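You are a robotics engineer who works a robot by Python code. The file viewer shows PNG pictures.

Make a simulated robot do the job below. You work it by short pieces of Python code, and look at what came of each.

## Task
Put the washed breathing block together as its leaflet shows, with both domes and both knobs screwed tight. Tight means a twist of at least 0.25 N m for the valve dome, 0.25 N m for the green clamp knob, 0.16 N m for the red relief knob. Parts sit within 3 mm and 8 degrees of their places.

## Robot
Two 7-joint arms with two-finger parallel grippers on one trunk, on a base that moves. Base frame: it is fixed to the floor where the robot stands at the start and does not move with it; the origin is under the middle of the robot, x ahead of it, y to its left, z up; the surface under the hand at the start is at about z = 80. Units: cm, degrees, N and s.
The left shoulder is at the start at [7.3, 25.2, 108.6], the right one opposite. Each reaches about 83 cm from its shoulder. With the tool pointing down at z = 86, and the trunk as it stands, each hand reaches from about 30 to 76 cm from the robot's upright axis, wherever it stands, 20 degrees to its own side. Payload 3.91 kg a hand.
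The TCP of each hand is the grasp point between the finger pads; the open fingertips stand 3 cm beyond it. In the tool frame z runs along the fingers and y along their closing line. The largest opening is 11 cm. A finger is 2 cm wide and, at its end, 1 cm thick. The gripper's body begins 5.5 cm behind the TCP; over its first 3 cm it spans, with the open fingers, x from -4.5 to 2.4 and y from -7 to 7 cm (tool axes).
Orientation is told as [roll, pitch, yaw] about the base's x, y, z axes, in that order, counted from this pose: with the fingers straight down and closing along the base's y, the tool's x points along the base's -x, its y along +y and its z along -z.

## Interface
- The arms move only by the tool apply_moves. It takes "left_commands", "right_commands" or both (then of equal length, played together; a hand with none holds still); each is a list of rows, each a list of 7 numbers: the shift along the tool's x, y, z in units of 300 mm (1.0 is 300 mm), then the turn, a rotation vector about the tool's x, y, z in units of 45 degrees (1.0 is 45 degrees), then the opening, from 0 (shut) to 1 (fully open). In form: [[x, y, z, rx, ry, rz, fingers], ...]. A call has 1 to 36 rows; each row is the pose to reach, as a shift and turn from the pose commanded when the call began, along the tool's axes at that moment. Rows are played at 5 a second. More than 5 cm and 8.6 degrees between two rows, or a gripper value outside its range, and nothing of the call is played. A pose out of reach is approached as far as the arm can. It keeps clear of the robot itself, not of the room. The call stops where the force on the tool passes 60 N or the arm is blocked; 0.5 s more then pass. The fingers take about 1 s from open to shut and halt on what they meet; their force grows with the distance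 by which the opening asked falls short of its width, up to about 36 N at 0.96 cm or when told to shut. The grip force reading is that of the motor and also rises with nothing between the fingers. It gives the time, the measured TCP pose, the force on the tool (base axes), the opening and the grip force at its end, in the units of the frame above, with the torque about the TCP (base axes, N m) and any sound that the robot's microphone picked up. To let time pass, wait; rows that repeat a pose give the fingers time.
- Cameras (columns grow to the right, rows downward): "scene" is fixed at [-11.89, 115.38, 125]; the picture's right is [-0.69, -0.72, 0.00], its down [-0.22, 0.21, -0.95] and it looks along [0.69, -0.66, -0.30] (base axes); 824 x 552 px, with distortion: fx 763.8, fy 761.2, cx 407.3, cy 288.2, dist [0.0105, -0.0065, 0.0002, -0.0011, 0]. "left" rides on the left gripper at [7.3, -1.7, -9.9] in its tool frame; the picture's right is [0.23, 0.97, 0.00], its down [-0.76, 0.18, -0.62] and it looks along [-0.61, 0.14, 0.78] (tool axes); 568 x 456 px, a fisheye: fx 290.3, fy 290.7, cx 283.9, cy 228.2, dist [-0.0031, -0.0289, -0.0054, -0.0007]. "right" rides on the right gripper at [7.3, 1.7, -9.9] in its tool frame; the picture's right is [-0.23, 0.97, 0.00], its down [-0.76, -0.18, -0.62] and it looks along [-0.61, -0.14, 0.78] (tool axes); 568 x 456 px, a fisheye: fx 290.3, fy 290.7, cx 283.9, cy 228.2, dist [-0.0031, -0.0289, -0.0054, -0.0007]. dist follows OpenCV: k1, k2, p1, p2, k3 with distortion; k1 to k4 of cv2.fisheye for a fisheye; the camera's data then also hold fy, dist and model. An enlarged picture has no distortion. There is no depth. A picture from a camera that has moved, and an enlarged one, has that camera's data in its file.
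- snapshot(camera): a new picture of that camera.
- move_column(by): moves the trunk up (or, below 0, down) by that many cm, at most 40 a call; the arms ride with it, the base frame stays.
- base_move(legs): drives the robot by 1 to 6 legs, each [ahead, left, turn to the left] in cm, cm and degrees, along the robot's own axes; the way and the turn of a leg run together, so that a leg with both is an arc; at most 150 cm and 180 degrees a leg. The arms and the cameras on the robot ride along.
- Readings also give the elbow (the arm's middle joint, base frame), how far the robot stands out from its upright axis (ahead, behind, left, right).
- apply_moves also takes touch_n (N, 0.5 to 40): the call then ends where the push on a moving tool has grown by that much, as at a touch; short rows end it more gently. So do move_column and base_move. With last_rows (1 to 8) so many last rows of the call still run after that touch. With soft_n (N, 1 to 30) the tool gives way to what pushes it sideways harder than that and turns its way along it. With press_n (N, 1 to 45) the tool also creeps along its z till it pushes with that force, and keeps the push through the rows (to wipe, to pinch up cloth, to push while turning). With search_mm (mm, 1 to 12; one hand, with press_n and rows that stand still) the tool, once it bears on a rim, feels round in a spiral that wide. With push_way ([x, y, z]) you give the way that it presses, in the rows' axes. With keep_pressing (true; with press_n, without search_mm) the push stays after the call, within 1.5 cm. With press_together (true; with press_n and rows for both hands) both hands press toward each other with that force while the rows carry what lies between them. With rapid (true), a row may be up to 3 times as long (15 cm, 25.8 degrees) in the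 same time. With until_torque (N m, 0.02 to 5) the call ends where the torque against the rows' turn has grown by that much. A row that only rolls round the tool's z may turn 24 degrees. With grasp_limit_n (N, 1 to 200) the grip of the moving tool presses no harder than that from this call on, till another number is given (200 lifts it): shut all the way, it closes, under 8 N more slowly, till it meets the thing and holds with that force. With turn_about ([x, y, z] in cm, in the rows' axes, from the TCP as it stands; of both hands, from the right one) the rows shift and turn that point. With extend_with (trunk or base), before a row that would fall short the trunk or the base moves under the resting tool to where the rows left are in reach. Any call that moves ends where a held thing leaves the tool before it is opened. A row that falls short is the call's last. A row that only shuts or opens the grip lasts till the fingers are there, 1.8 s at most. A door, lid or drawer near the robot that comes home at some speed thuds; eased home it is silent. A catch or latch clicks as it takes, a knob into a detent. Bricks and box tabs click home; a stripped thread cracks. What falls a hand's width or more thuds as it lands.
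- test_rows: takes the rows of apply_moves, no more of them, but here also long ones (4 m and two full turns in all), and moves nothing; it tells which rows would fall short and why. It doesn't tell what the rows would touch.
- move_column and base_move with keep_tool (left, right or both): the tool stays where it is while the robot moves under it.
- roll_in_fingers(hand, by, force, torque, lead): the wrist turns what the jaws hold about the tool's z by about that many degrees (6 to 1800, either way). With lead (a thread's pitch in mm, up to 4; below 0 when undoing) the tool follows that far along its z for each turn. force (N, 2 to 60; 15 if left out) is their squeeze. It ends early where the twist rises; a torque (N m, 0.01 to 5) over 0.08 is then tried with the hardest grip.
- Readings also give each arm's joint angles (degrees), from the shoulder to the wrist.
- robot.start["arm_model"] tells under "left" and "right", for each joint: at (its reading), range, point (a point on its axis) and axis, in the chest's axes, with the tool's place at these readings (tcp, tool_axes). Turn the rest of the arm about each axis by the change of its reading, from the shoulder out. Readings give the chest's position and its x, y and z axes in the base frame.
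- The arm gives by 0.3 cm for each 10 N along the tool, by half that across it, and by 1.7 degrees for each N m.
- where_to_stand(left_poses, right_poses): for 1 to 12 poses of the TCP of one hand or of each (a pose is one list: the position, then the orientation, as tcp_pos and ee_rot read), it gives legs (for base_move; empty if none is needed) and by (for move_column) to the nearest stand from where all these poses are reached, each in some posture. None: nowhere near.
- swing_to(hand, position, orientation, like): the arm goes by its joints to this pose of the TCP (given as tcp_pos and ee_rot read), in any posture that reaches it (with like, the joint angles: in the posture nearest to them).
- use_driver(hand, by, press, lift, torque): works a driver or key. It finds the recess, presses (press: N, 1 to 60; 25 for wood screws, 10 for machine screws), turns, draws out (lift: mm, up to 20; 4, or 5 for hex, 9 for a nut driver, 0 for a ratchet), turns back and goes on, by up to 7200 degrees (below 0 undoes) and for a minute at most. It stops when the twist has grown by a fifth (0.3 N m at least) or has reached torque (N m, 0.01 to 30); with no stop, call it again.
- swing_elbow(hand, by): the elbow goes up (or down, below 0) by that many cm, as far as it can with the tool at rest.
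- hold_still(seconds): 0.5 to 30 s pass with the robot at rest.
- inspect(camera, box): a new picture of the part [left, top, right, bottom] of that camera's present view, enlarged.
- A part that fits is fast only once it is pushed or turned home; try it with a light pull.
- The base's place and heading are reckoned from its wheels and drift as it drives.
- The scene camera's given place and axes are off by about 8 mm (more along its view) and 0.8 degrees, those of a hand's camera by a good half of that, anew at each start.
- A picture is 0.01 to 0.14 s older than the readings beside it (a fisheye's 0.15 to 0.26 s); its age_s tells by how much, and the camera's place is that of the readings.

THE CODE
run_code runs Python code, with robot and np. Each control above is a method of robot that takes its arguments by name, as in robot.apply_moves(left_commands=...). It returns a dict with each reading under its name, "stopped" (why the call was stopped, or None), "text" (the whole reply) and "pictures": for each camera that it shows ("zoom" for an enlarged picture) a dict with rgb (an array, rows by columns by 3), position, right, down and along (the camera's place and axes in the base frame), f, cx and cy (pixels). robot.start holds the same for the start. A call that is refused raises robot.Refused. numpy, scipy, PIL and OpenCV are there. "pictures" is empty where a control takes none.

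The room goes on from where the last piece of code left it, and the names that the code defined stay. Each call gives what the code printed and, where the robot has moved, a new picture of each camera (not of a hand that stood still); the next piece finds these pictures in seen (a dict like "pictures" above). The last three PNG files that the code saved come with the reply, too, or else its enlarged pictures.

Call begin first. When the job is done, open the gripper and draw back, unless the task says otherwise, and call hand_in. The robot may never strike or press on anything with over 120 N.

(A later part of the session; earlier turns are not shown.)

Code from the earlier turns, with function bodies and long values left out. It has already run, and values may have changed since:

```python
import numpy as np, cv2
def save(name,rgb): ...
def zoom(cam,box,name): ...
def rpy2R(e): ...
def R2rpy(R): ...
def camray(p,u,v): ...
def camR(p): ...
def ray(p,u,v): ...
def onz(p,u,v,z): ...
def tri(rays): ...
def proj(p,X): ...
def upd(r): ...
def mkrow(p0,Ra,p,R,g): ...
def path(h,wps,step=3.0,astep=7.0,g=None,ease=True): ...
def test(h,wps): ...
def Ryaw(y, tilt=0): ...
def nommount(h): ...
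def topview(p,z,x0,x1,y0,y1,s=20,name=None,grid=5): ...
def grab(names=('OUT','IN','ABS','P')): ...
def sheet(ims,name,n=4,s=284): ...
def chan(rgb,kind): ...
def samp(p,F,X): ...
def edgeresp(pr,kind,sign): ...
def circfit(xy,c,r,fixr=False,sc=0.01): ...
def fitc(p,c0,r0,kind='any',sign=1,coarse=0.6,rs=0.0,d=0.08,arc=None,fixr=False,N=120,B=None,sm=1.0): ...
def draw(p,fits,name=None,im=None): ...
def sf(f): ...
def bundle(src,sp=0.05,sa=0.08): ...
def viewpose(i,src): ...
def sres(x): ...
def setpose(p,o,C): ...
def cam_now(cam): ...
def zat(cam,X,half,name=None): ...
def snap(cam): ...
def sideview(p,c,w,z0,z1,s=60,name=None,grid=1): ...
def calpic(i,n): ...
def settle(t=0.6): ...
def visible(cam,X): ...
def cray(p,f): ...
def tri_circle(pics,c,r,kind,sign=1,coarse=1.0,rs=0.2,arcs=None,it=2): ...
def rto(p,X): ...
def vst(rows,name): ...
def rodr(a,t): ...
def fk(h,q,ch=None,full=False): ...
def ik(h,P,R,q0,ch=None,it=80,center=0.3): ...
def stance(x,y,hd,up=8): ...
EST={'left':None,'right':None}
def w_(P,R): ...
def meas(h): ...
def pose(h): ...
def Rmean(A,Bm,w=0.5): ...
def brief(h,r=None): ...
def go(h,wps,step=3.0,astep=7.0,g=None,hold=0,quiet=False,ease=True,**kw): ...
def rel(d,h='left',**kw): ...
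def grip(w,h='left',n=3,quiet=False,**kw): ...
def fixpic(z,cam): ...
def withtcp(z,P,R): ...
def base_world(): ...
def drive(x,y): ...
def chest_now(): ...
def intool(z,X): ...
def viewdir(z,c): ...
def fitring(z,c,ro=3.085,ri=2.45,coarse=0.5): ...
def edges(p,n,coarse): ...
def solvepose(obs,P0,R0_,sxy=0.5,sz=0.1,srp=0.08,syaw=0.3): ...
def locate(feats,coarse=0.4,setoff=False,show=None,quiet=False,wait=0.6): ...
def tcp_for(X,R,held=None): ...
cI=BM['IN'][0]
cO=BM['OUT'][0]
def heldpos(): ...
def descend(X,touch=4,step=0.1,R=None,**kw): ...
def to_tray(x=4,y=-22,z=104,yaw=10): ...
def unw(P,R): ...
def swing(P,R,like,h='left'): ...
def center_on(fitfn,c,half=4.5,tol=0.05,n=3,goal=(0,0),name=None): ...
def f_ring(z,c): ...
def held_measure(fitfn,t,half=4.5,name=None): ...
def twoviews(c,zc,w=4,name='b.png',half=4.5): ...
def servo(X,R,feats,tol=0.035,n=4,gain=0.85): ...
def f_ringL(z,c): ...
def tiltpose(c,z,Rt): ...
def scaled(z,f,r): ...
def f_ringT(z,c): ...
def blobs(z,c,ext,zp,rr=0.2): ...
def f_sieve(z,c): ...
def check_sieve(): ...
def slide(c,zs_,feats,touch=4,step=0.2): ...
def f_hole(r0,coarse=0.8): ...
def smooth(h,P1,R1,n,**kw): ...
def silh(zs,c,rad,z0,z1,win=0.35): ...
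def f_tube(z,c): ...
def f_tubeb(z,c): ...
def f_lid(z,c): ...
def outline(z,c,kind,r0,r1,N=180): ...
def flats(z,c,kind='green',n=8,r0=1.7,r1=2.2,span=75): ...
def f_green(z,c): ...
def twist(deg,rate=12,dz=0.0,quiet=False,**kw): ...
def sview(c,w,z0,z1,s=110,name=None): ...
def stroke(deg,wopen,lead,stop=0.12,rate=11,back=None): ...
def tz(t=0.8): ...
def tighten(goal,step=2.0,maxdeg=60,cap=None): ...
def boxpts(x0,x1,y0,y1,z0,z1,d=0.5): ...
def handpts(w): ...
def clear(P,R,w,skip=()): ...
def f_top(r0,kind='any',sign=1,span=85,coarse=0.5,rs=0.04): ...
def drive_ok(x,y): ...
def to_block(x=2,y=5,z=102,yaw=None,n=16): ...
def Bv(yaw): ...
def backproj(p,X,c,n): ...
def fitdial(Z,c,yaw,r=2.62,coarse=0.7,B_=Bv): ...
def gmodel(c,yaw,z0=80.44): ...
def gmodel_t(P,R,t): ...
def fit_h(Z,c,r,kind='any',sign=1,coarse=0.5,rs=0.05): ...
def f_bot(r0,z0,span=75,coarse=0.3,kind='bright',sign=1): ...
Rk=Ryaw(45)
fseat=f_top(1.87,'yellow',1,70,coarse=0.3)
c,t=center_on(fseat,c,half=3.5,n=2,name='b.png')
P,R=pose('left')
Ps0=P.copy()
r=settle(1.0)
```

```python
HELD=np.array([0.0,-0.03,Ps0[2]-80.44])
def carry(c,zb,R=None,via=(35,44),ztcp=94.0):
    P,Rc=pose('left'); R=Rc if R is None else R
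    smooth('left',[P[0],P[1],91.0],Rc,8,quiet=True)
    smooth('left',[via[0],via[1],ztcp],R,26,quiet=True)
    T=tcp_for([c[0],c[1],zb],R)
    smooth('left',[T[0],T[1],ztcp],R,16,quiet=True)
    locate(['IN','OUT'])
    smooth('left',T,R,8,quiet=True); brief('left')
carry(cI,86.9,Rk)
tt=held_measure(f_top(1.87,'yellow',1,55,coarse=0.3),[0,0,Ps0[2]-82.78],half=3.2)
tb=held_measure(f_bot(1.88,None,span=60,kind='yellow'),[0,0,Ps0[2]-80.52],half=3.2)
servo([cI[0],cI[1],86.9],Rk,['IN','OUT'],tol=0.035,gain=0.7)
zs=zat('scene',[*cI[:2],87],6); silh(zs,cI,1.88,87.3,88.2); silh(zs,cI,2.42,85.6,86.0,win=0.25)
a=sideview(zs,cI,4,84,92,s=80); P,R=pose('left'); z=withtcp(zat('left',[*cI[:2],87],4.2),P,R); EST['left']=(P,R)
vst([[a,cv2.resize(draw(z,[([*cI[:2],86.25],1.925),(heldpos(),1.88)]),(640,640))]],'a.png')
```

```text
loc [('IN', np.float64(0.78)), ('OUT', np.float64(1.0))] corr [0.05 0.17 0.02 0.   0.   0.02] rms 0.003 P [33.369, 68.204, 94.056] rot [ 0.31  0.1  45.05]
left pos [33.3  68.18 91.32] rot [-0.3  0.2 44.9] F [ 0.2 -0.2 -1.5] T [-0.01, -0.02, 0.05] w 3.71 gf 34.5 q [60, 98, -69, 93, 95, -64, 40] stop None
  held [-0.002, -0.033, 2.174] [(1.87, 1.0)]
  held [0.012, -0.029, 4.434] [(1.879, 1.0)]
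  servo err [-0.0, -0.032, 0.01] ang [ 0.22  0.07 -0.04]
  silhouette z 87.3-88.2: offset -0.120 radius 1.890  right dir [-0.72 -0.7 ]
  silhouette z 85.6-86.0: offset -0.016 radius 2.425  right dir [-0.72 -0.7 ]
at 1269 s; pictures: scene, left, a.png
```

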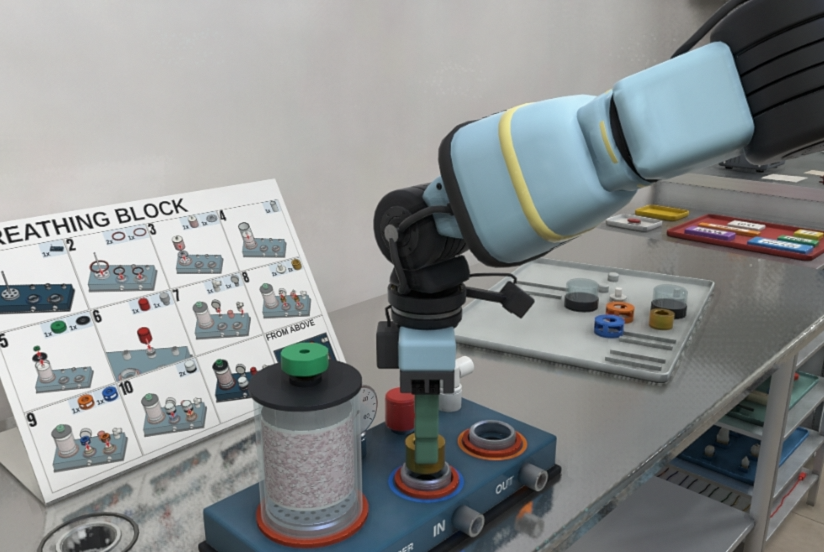

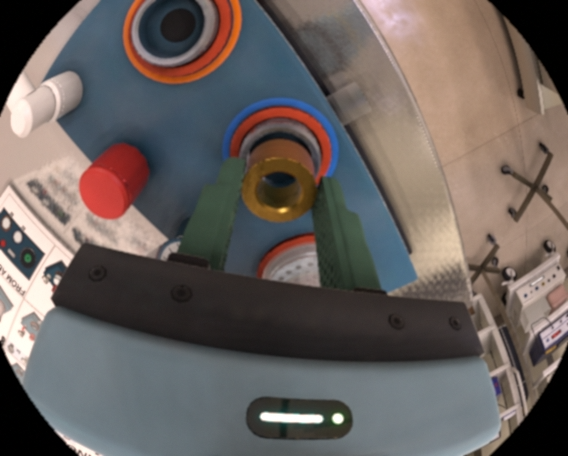

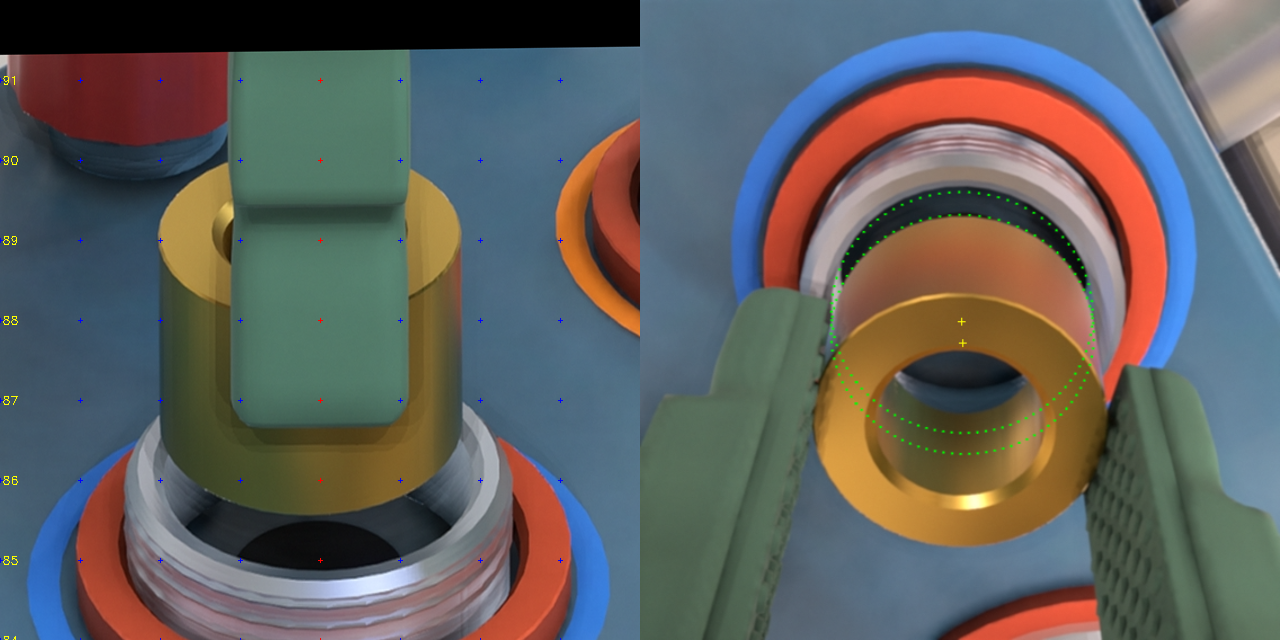

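```python
HELD=HELD+[-0.095,0,0.16]
servo([cI[0],cI[1],86.7],Rk,['IN','OUT'],tol=0.035,gain=0.8)
zs=zat('scene',[*cI[:2],87],6); o1,e=silh(zs,cI,1.88,87.2,88.2); o0,_=silh(zs,cI,2.42,85.6,86.0,win=0.25)
print(heldpos())
if abs(o1-o0)<0.06:
    r=descend([cI[0],cI[1],84.6],touch=4,step=0.07); r=settle(0.8); brief('left')
    locate(['IN','OUT']); print(heldpos())
twoviews(cI,87,4,'a.png')
```

```text
servo err [-0.067, -0.097, -0.029] ang [ 0.23  0.08 -0.03]
  servo err [-0.007, -0.035, -0.024] ang [ 0.23  0.14 -0.02]
  servo err [-0.015, -0.03, -0.029] ang [ 0.22  0.13 -0.03]
  silhouette z 87.2-88.2: offset -0.032 radius 1.887  right dir [-0.72 -0.7 ]
  silhouette z 85.6-86.0: offset -0.016 radius 2.425  right dir [-0.72 -0.7 ]
[33.34 68.17 86.73]
left pos [33.27 67.91 89.49] rot [-0.2  0.1 44.9] F [ 0.1 -0.5  0.7] T [0.02, 0.04, 0.0] w 3.71 gf 34.5 q [58, 96, -70, 92, 95, -61, 41] stop stopped in row 31 (left hand): the force on the tool changed by as much as was asked; the commanded pose now lies on the row's line, as far along as the tool got
   >> stopped in row 31 (left hand): the force on the tool changed by as much as was asked; the commanded pose now lies on the row's line, as far along as the tool got
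  held bottom at [33.37 67.94 84.82]
left pos [33.27 67.91 89.49] rot [-0.2  0.1 44.9] F [ 0.4 -0.4  0.4] T [0.03, -0.03, 0.01] w 3.71 gf 34.4 q [58, 96, -70, 92, 95, -61, 41] stop None
loc [('IN', np.float64(0.69)), ('OUT', np.float64(1.0))] corr [ 0.    0.1  -0.09 -0.02  0.02  0.08] rms 0.005 P [33.247, 68.051, 89.437] rot [-0.19  0.08 45.02]
[33.34 68.08 84.76]
at 1281 s; pictures: scene, left, a.png
```

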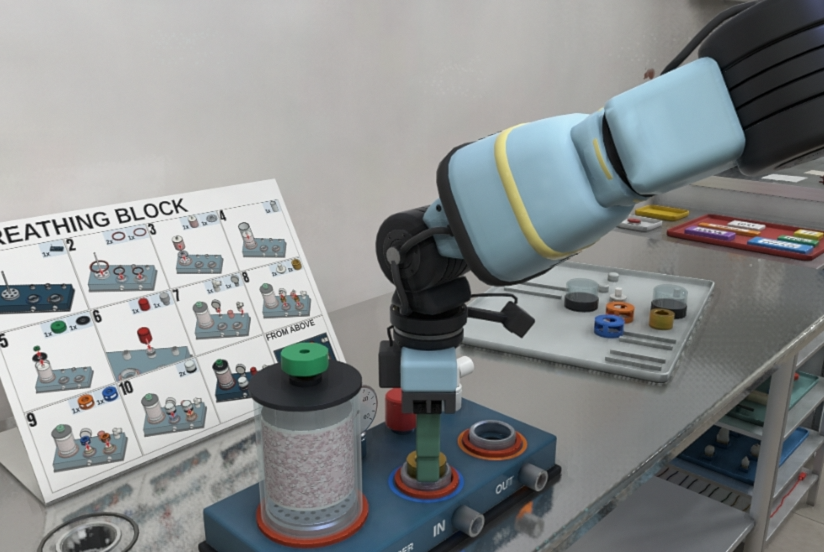

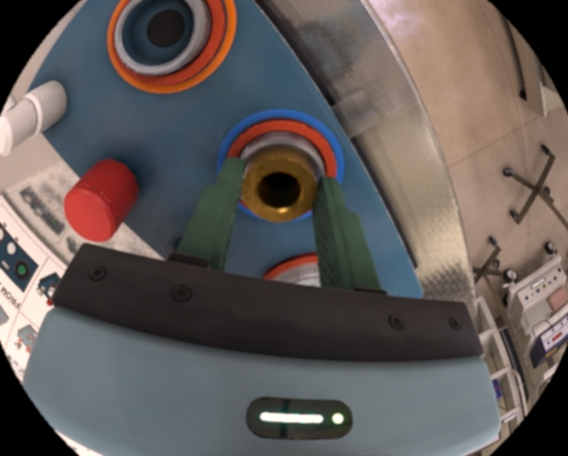

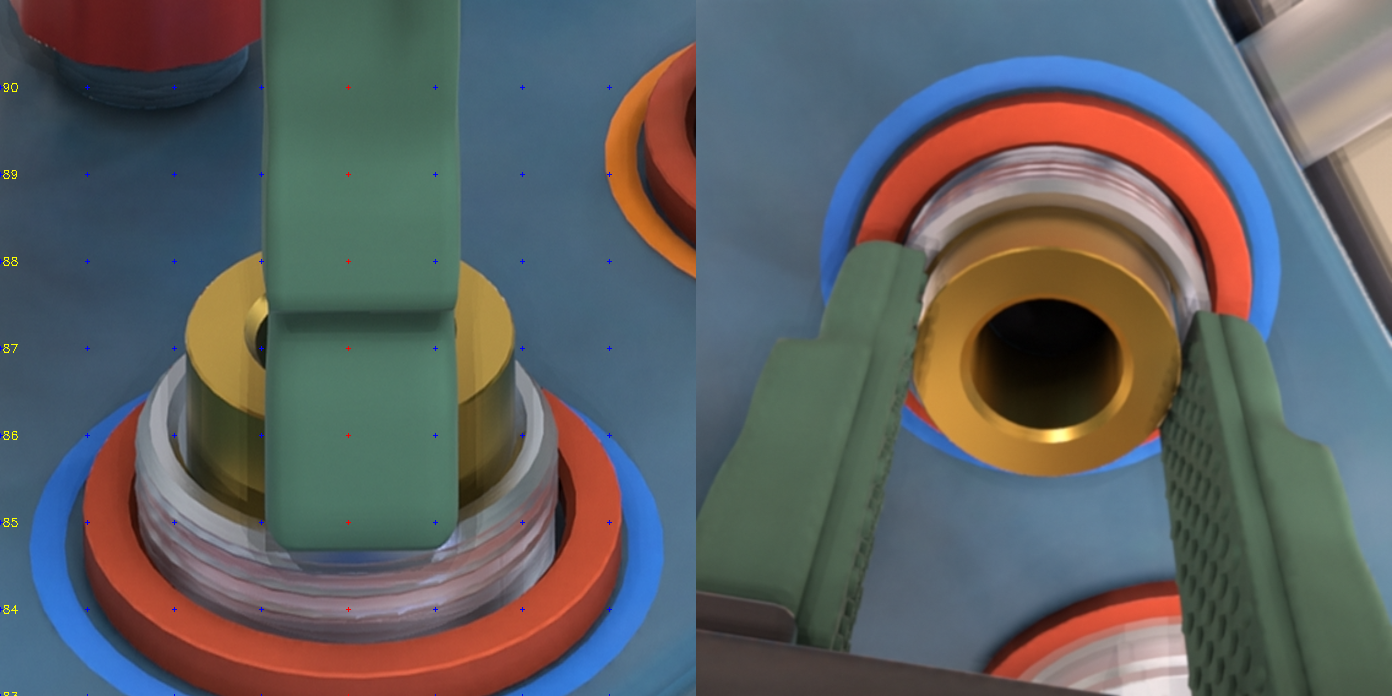

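```python
def leave(w,ztcp=95.0):
    grip(w,n=4,quiet=True); P,R=pose('left')
    go('left',[(P+[0,0,2.5],R),([P[0],P[1],max(ztcp,P[2]+2.5)],R)],step=1.2,quiet=True)
def goto_tray(c,R,z=88,via=(35,44)):
    P,Rc=pose('left')
    go('left',[([34,56,max(P[2],95)],Rc),([via[0],via[1],95],Rc),([c[0],c[1],95],R)],step=3.5,quiet=True)
    go('left',([c[0],c[1],z],R),quiet=True)
leave(4.9)
goto_tray([43.3,2.75],Rk)
fseat=f_top(1.885,'yellow',1,85,coarse=0.8)
c,t=center_on(fseat,[43.3,2.75,82.65],half=4,name='a.png')
P,R=pose('left')
go('left',([P[0],P[1],82.65-0.72+3],Rk),step=0.5,touch_n=2.5,ease=False)
fseat=f_top(1.885,'yellow',1,70,coarse=0.3)
c,t=center_on(fseat,c,half=3.5,n=2,name='b.png')
```

```text
part at [43.36  2.94 82.65] in tool [-0.028, 0.044, 5.352] [(np.float64(1.903), np.float64(1.0))]
  part at [43.35  2.94 82.65] in tool [-0.037, 0.051, 5.352] [(np.float64(1.903), np.float64(1.0))]
  part at [43.3   3.02 82.65] in tool [0.015, 0.055, 5.346] [(np.float64(1.915), np.float64(1.0))]
left pos [43.44  3.02 84.84] rot [ 0.2 -0.1 45. ] F [ 0.7 -1.3  0.2] T [-0.01, 0.02, -0.02] w 4.93 gf 0.1 q [76, 10, -84, 90, 60, -91, 124] stop None
  part at [43.4   2.99 82.65] in tool [-0.018, 0.021, 2.256] [(np.float64(1.905), np.float64(1.0))]
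at 1298 s; pictures: scene, left, a.png, b.png
```

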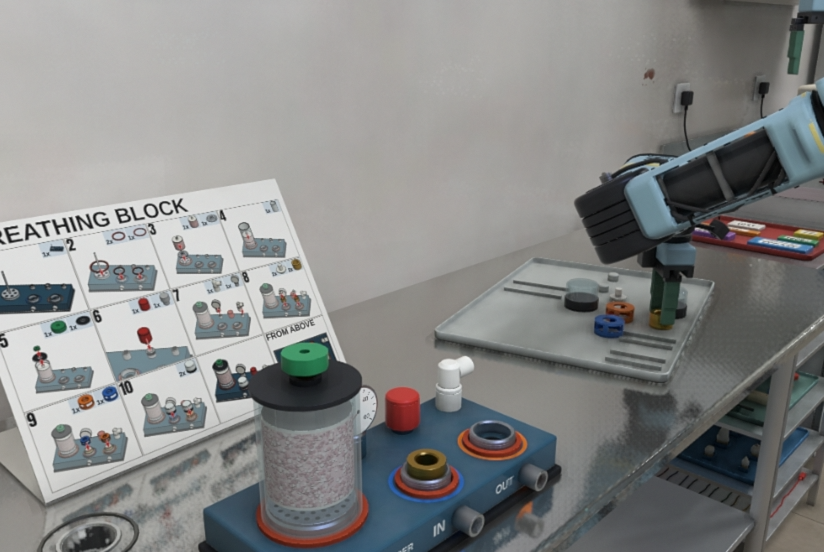

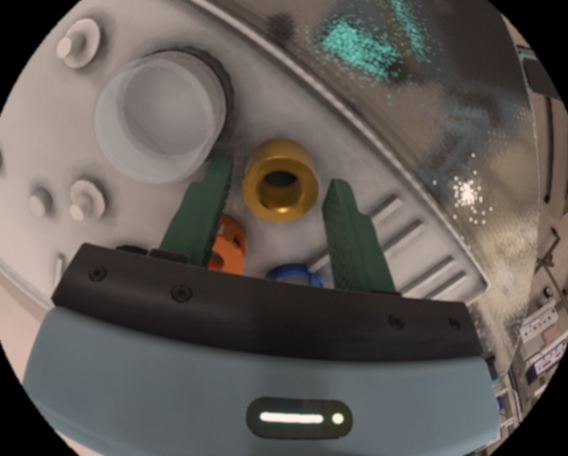

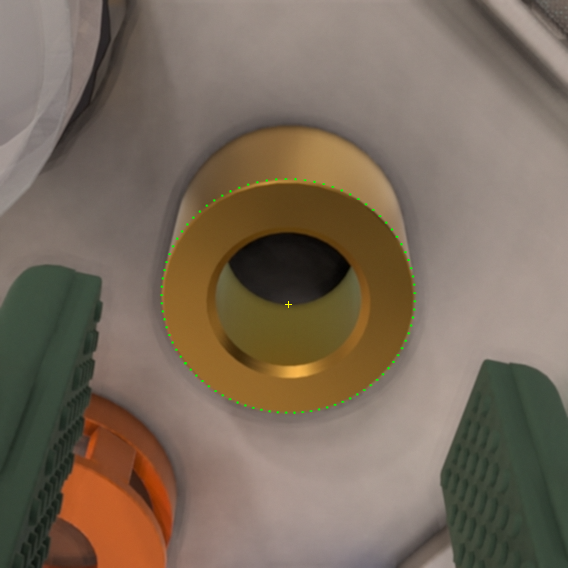

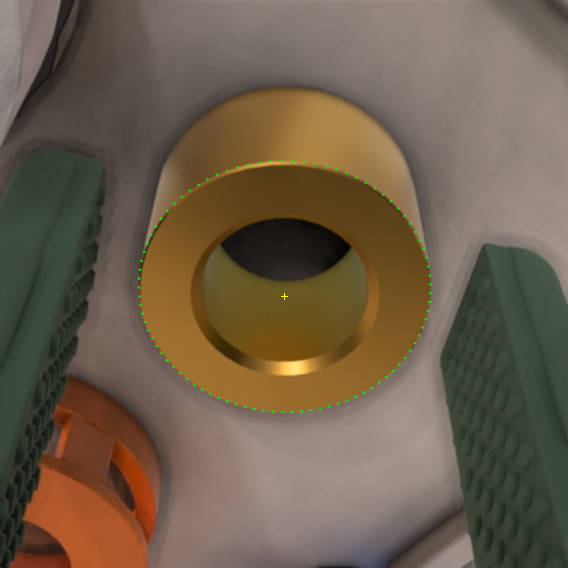

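```python
grip(0,n=5,grasp_limit_n=8,quiet=True); grip(0,n=3,grasp_limit_n=200); settle(0.5)
P,R=pose('left')
go('left',(P+[0,0,1.5],R),step=0.3,quiet=True); r=settle(1.0); print(r['left_wrist_force'],r['left_gripper_width'])
tt=held_measure(f_top(1.89,'yellow',1,55,coarse=0.3),[0,0,2.2],half=3.2)
HELD=np.array([tt[0],tt[1],2.2+2.33])
carry(cO,86.8,Rk)
tt=held_measure(f_top(1.89,'yellow',1,55,coarse=0.3),[0,0,2.2],half=3.2)
tb=held_measure(f_bot(1.88,None,span=60,kind='yellow'),[0,0,2.2+2.26],half=3.2)
servo([cO[0],cO[1],86.8],Rk,['IN','OUT'],tol=0.035,gain=0.7)
zs=zat('scene',[*cO[:2],87],6); o1,e=silh(zs,cO,1.88,87.3,88.2); o0,_=silh(zs,cO,2.42,85.6,86.0,win=0.25)
twoviews(cO,87.5,4,'a.png')
```

```text
left pos [43.42  3.04 84.86] rot [ 0.2 -0.1 45. ] F [-0.6  0.3  0.3] T [-0.03, -0.02, -0.01] w 3.71 gf 34.8 q [76, 10, -83, 90, 60, -91, 124] stop None
[0.5, -0.2, -1.9] 3.71
  held [0.03, -0.015, 2.2] [(1.898, 1.0)]
loc [('IN', np.float64(0.59)), ('OUT', np.float64(0.78))] corr [ 0.07  0.13 -0.03 -0.01  0.01 -0.02] rms 0.003 P [33.667, 58.043, 93.896] rot [ 0.05  0.28 45.08]
left pos [33.61 57.69 91.3 ] rot [-0.1  0.3 45. ] F [ 0.2  0.  -1.1] T [0.0, -0.02, 0.02] w 3.71 gf 34.9 q [68, 97, -74, 112, 86, -67, 62] stop None
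  held [0.034, -0.011, 2.2] [(1.894, 1.0)]
  held [0.049, -0.013, 4.46] [(1.902, 1.0)]
  servo err [0.034, 0.124, 0.035] ang [ 0.16 -0.27 -0.05]
  servo err [0.033, 0.116, -0.028] ang [ 0.17 -0.25 -0.07]
  servo err [0.017, -0.056, -0.04] ang [ 0.18 -0.28 -0.08]
  servo err [0.013, -0.044, -0.041] ang [ 0.19 -0.28 -0.05]
  silhouette z 87.3-88.2: offset -0.025 radius 1.880  right dir [-0.78 -0.62]
  silhouette z 85.6-86.0: offset -0.007 radius 2.427  right dir [-0.78 -0.62]
at 1324 s; pictures: scene, left, a.png
```

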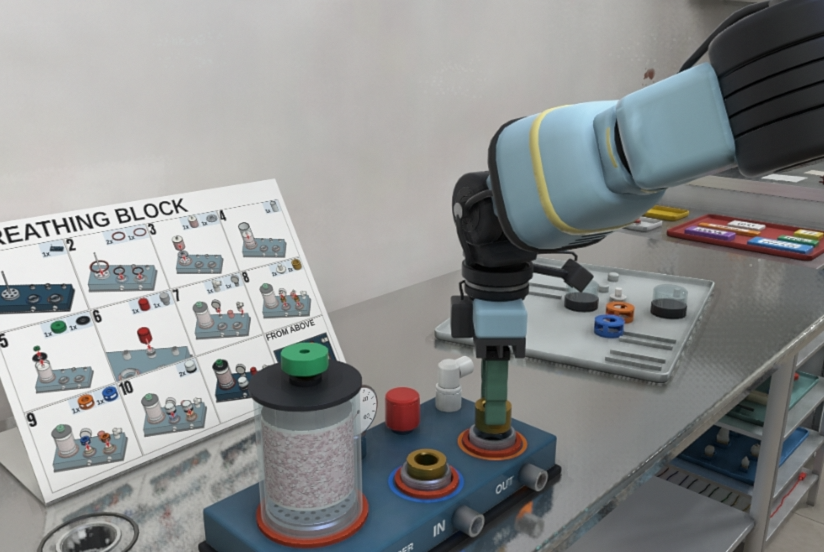

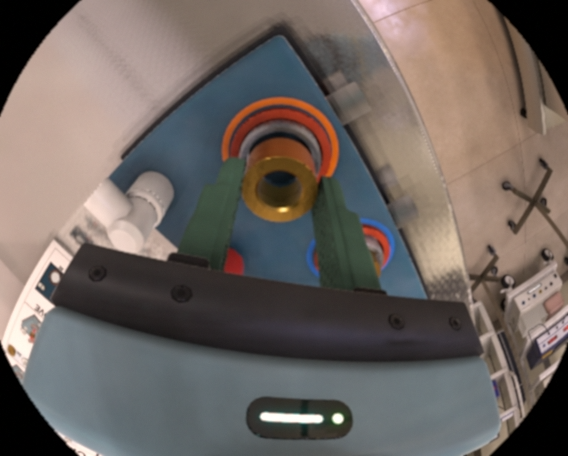

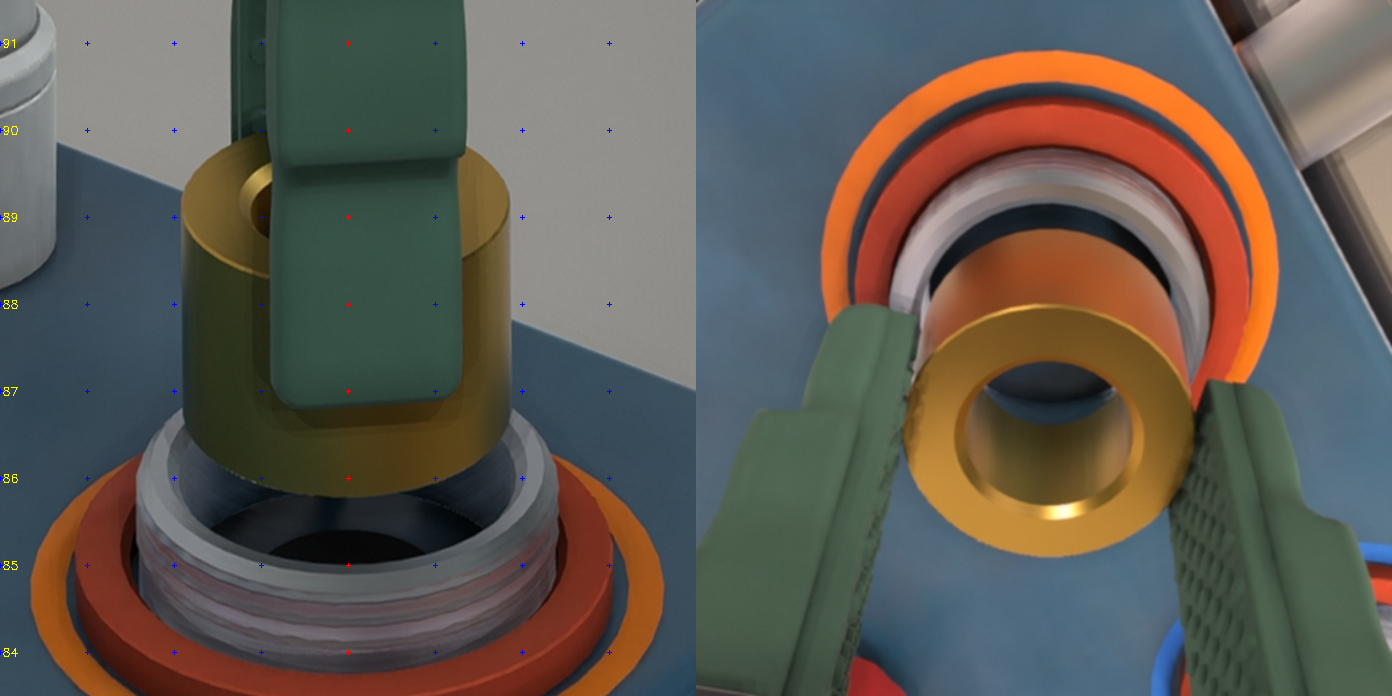

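```python
print(heldpos())
r=descend([cO[0],cO[1]+0.03,84.55],touch=4,step=0.07); r=settle(0.8); brief('left')
locate(['IN','OUT']); print(heldpos())
twoviews(cO,87,4,'a.png')
```

```text
[33.61 57.91 86.84]
left pos [33.56 57.81 89.36] rot [ 0.2  0.4 45.1] F [0.3 0.  0.1] T [0.01, -0.02, 0.0] w 3.71 gf 34.8 q [66, 96, -75, 111, 84, -64, 62] stop stopped in row 33 (left hand): the force on the tool changed by as much as was asked; the commanded pose now lies on the row's line, as far along as the tool got
   >> stopped in row 33 (left hand): the force on the tool changed by as much as was asked; the commanded pose now lies on the row's line, as far along as the tool got
  held bottom at [33.52 57.76 84.83]
left pos [33.56 57.81 89.35] rot [ 0.2  0.4 45.1] F [ 0.   0.  -0.2] T [0.03, 0.0, -0.04] w 3.71 gf 34.4 q [66, 96, -75, 111, 84, -64, 62] stop None
loc [('IN', np.float64(0.48)), ('OUT', np.float64(0.74))] corr [ 0.09  0.11  0.09 -0.09 -0.03 -0.03] rms 0.006 P [33.664, 57.917, 89.332] rot [ 0.08  0.38 45.03]
[33.63 57.87 84.8 ]
at 1332 s; pictures: scene, left, a.png
```

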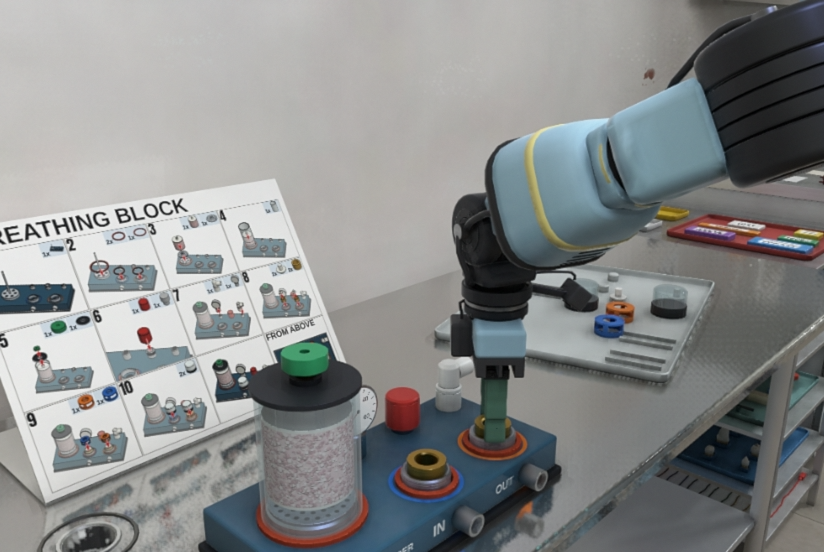

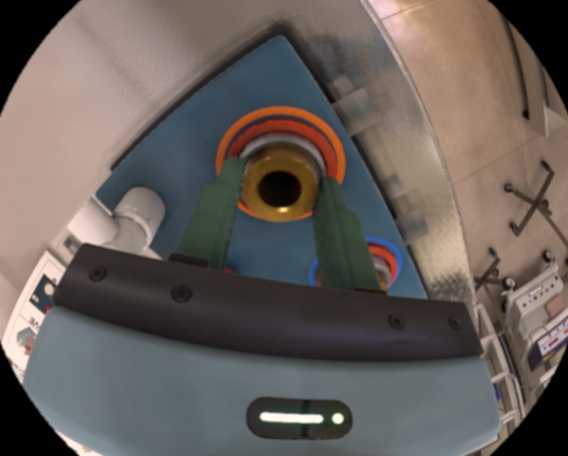

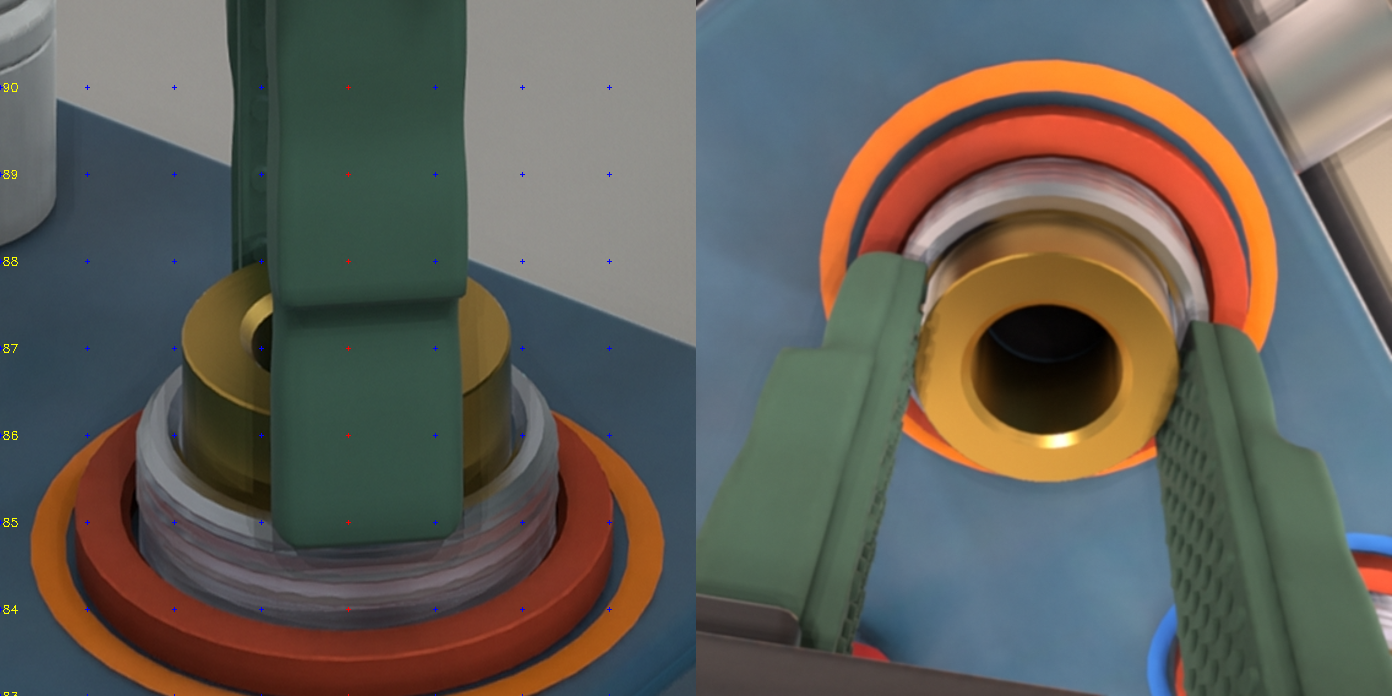

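```python
leave(4.9)
go('left',[([34,52,95],Rk),([38,40,95],Rk)],step=3.5,quiet=True)
print(test('left',[([54.95,-3,95],Rk),([54.95,-3,84.4],Rk),([47.5,-10.3,92],Rk),([47.5,-10.3,84.4],Rk)]))
grip(2.6,n=2,quiet=True)
go('left',([54.95,-3,94],Rk),step=3.5); go('left',([54.95,-3,87.5],Rk),quiet=True)
def f_disc(coarse=0.8,span=100):
    def fn(z,c):
        c=np.array(c,float); a=viewdir(z,c)
        f=fitc(z,c,1.48,'any',1,coarse=coarse,rs=0.04,arc=(a+180-span,a+180+span))
        f2=fitc(z,f['c']+[0,0,1.46],0.58,'any',1,coarse=0.2,rs=0.04)
        print('   stem top',np.round(intool(z,f2['c']),3).tolist()); return f['c'],[f,f2]
    return fn
c,t=center_on(f_disc(),[54.95,-3,81.22],half=3.2,name='a.png')
```

```text
every row is in reach
left pos [54.98 -2.89 94.03] rot [ 0.1 -0.1 45.1] F [-0.3 -0.8  0.3] T [0.03, 0.0, 0.01] w 2.6 gf 0.0 q [90, -7, -75, 56, 66, -94, 105] stop None
   stem top [-0.029, 0.081, 4.918]
  part at [54.9  -3.05 81.22] in tool [0.045, 0.065, 6.378] [(np.float64(1.488), np.float64(1.0)), (np.float64(0.597), np.float64(0.66))]
   stem top [-0.011, 0.086, 4.924]
  part at [54.89 -3.05 81.22] in tool [0.066, 0.07, 6.383] [(np.float64(1.489), np.float64(1.0)), (np.float64(0.597), np.float64(0.66))]
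   stem top [-0.099, -0.022, 4.902]
  part at [54.94 -3.07 81.22] in tool [-0.022, -0.037, 6.361] [(np.float64(1.488), np.float64(1.0)), (np.float64(0.596), np.float64(0.65))]
at 1347 s; pictures: scene, left, a.png
```

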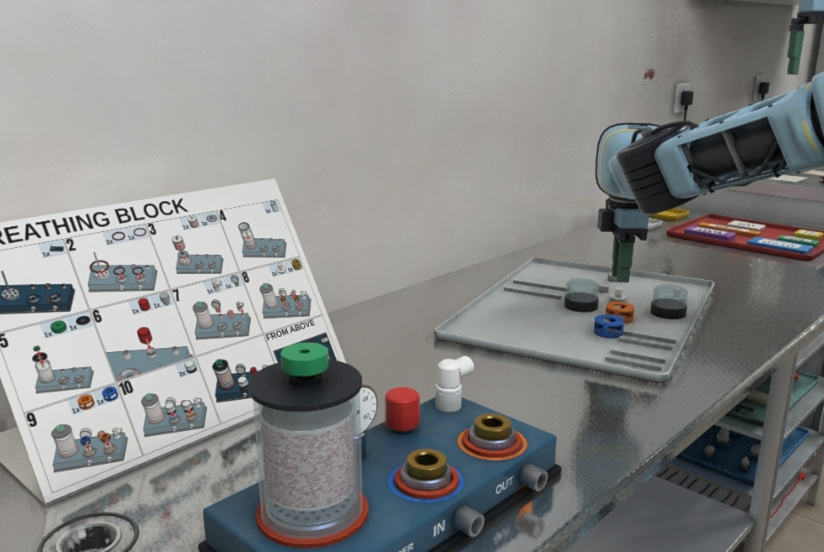

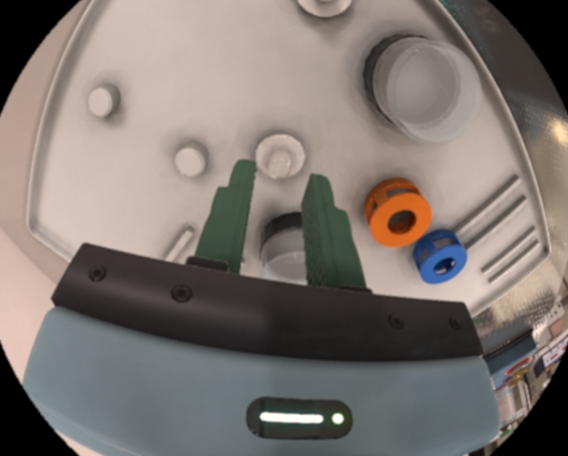

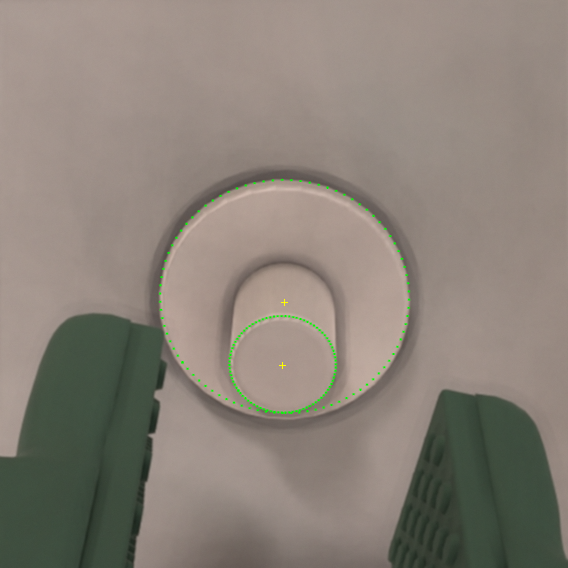

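```python
P,R=pose('left')
go('left',([P[0]+0.04,P[1]+0.04,84.5],Rk),step=0.4,touch_n=2.0,ease=False)
fstem=f_top(0.595,'any',1,180,coarse=0.3)
c,t=center_on(fstem,[54.97,-3.03,82.68],half=2.6,n=2,tol=0.07,name='a.png')
grip(0,n=4,grasp_limit_n=6,quiet=True); grip(0,n=3,grasp_limit_n=15); settle(0.5)
P,R=pose('left'); zt=P[2]-82.68
go('left',(P+[0,0,1.5],R),step=0.3,quiet=True); r=settle(0.6); print(r['left_wrist_force'],r['left_gripper_width'])
tt=held_measure(fstem,[0,0,zt],half=2.6,name='b.png')
tb=held_measure(f_bot(1.49,None,span=60,kind='any'),[0,0,zt+1.46+0.17],half=2.6,name='c.png')
```

```text
left pos [55.06 -2.98 84.54] rot [ 0.1  0.3 45. ] F [ 0.2 -0.3 -0.5] T [-0.02, -0.01, -0.03] w 2.6 gf 0.2 q [83, -10, -79, 45, 63, -83, 100] stop None
  part at [55.02 -3.01 82.68] in tool [-0.021, 0.005, 1.875] [(np.float64(0.571), np.float64(0.78))]
left pos [55.07 -3.   84.59] rot [-0.   0.3 45. ] F [ 0.4 -0.2 -0.2] T [-0.02, -0.01, 0.0] w 1.11 gf 14.6 q [83, -10, -79, 45, 63, -83, 100] stop None
[-0.7, 0.0, 0.0] 1.11
  held [0.013, 0.003, 1.875] [(0.557, 0.67)]
  held [0.027, -0.012, 3.505] [(1.492, 0.93)]
at 1356 s; pictures: scene, left, a.png, b.png, c.png
```

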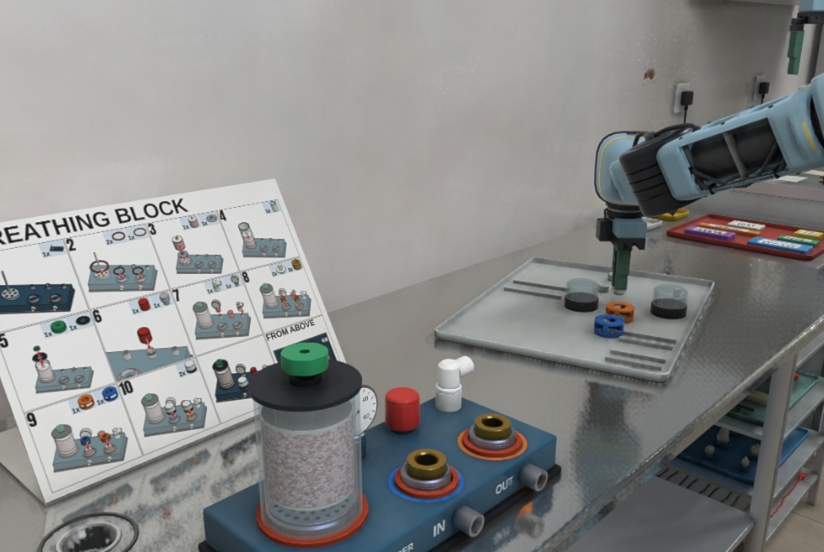

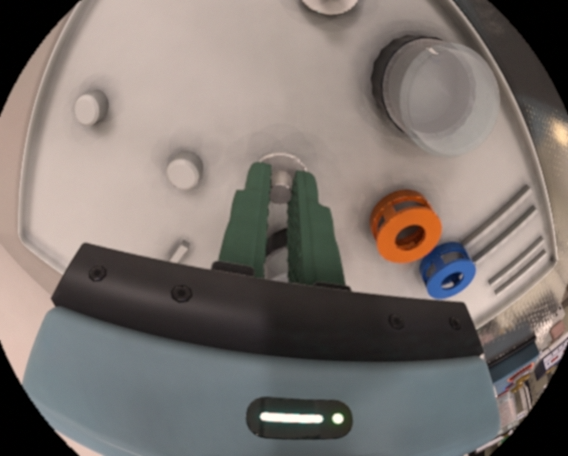

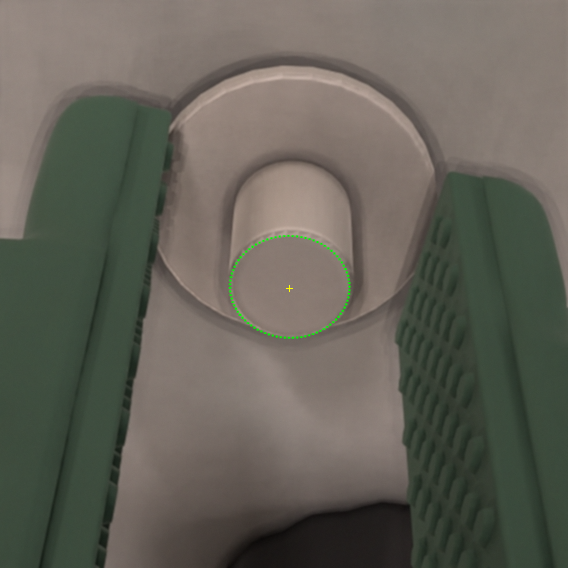

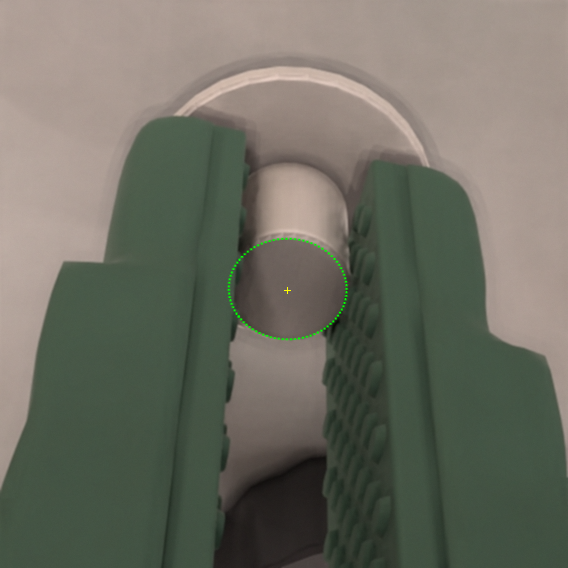

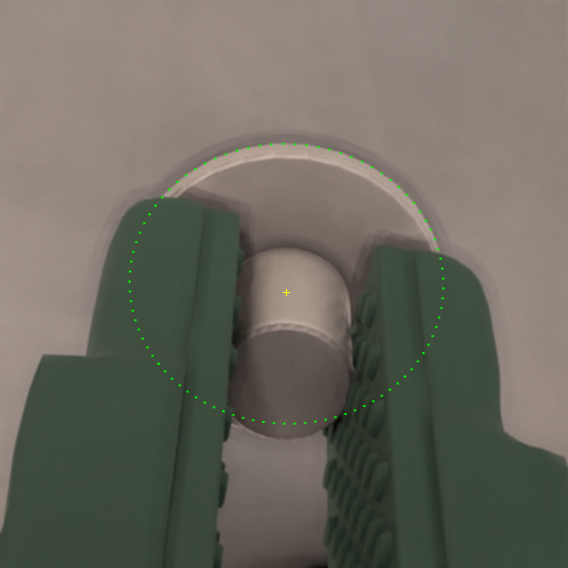

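```python
HELD=np.array([0.02,0,4.155])
carry(cI,87.7,Rk,ztcp=95)
servo([cI[0],cI[1],87.7],Rk,['IN','OUT'],tol=0.04,gain=0.7)
zs=zat('scene',[*cI[:2],87.5],6); o0,_=silh(zs,cI,1.89,86.6,87.0,win=0.2); o1,e=silh(zs,cI,1.49,88.33,88.45,win=0.25)
twoviews(cI,88,3,'a.png',half=3.5)
```

```text
loc [('IN', np.float64(0.79)), ('OUT', np.float64(0.91))] corr [ 0.03  0.11 -0.05 -0.07  0.    0.03] rms 0.004 P [33.365, 68.208, 94.8] rot [-0.08 -0.24 45.07]
left pos [33.25 68.08 91.89] rot [-0.2  0.3 45. ] F [-1.1 -0.3 -0.3] T [-0.03, -0.01, -0.02] w 1.11 gf 14.5 q [66, 98, -73, 94, 95, -66, 41] stop None
  servo err [0.018, 0.044, -0.003] ang [ 0.26 -0.1  -0.08]
  servo err [0.016, 0.04, -0.019] ang [ 0.27 -0.09 -0.05]
  servo err [-0.06, -0.026, -0.014] ang [ 0.28 -0.08 -0.05]
  servo err [0.017, 0.044, 0.087] ang [ 0.25 -0.06 -0.07]
  silhouette z 86.6-87.0: offset 0.033 radius 1.891  right dir [-0.72 -0.7 ]
  silhouette z 88.3-88.5: offset 0.039 radius 1.494  right dir [-0.72 -0.7 ]
at 1374 s; pictures: scene, left, a.png
```

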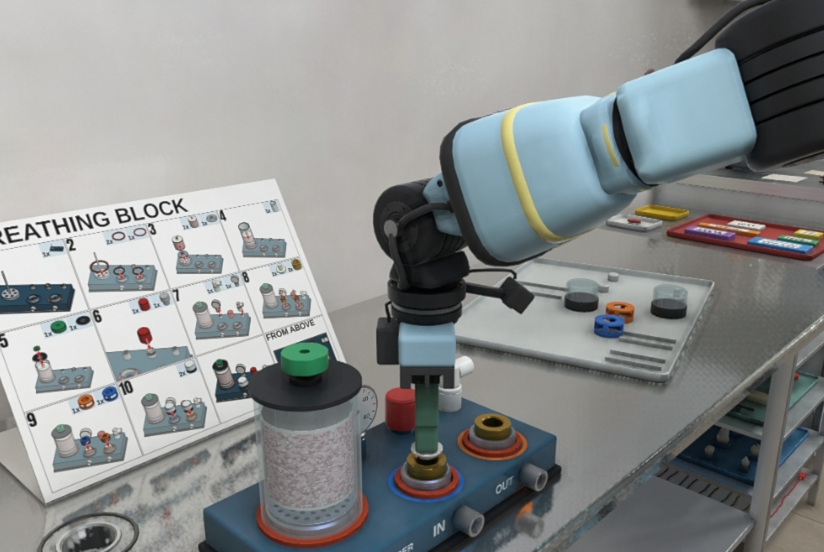

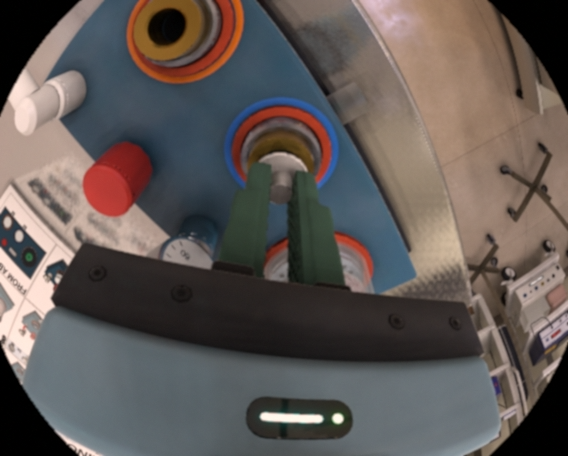

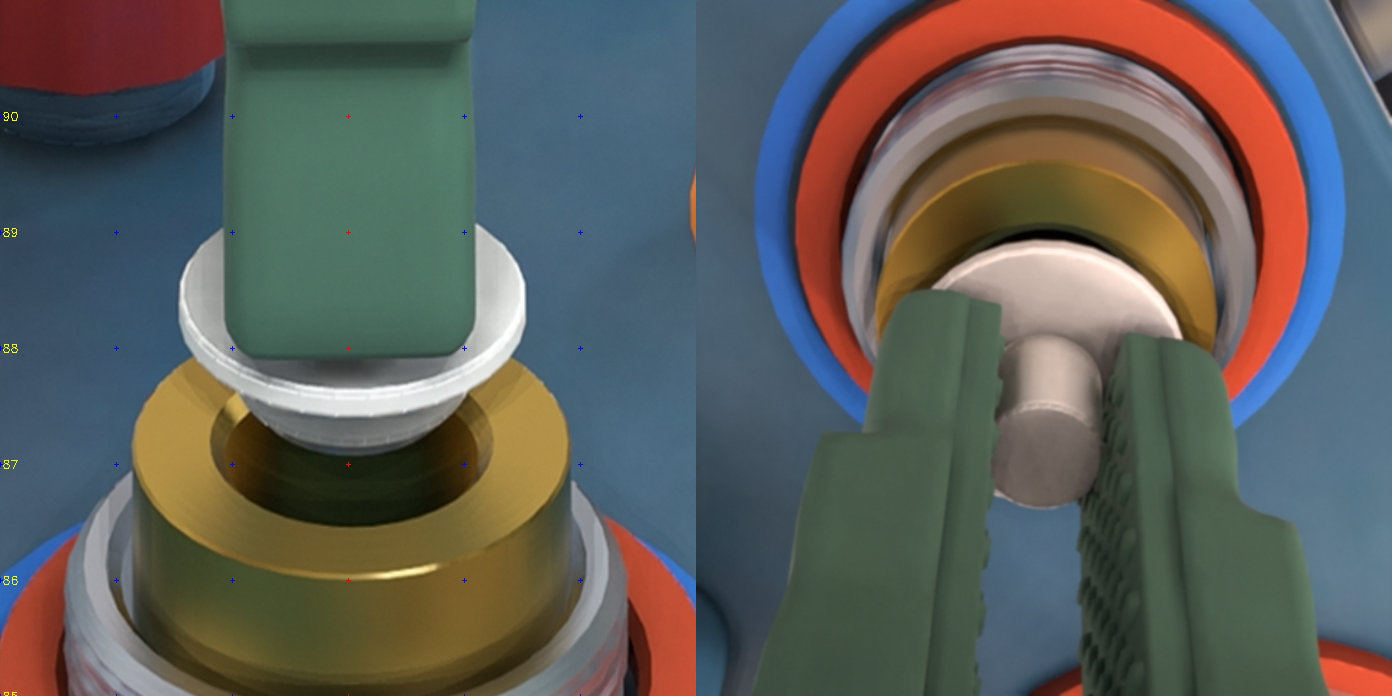

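```python
b=heldpos(); print(b)
r=descend([b[0],b[1],86.3],touch=2.5,step=0.05); r=settle(0.6)
locate(['IN','OUT']); hb=heldpos(); print(hb)
a=sview(cI,3,85,91,s=100)
if hb[2]<86.7:
    leave(2.6); settle(0.5)
    b_=sview(cI,3,85,91,s=100); vst([[a,b_]],'a.png')
    go('left',[([34,52,95],Rk),([38,40,95],Rk)],step=3.5,quiet=True)
    go('left',([47.5,-10.3,94],Rk),step=3.5); go('left',([47.5,-10.3,87.5],Rk),quiet=True)
    c,t=center_on(f_disc(),[47.5,-10.3,81.08],half=3.2,name='b.png')
else: save('a.png',a)
```

```text
[33.31 68.09 87.61]
left pos [33.23 68.07 90.69] rot [-0.2  0.3 45. ] F [-1.4 -0.2 -0.6] T [-0.01, 0.01, -0.02] w 1.11 gf 14.7 q [66, 98, -74, 93, 94, -64, 41] stop stopped in row 26 (left hand): the force on the tool changed by as much as was asked; the commanded pose now lies on the row's line, as far along as the tool got
   >> stopped in row 26 (left hand): the force on the tool changed by as much as was asked; the commanded pose now lies on the row's line, as far along as the tool got
  held bottom at [33.22 68.03 86.54]
loc [('IN', np.float64(0.79)), ('OUT', np.float64(1.0))] corr [ 0.17  0.05  0.02 -0.    0.02  0.04] rms 0.003 P [33.386, 68.127, 90.705] rot [-0.17  0.28 45.06]
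[33.37 68.09 86.55]
left pos [ 47.25 -10.52  94.28] rot [ 0.3  0.2 44.9] F [ 0.7 -0.2 -0.2] T [0.03, -0.02, 0.0] w 2.61 gf 0.1 q [88, -15, -78, 61, 66, -95, 118] stop None
   stem top [-0.059, -0.229, 4.955]
  part at [ 47.61 -10.44  81.08] in tool [0.025, -0.243, 6.415] [(np.float64(1.502), np.float64(0.98)), (np.float64(0.597), np.float64(0.59))]
   stem top [-0.159, 0.024, 4.98]
  part at [ 47.56 -10.34  81.08] in tool [-0.071, 0.006, 6.44] [(np.float64(1.504), np.float64(1.0)), (np.float64(0.597), np.float64(0.58))]
   stem top [-0.012, 0.014, 4.916]
  part at [ 47.57 -10.48  81.08] in tool [0.069, -0.003, 6.376] [(np.float64(1.498), np.float64(1.0)), (np.float64(0.595), np.float64(0.58))]
at 1396 s; pictures: scene, left, a.png, b.png
```

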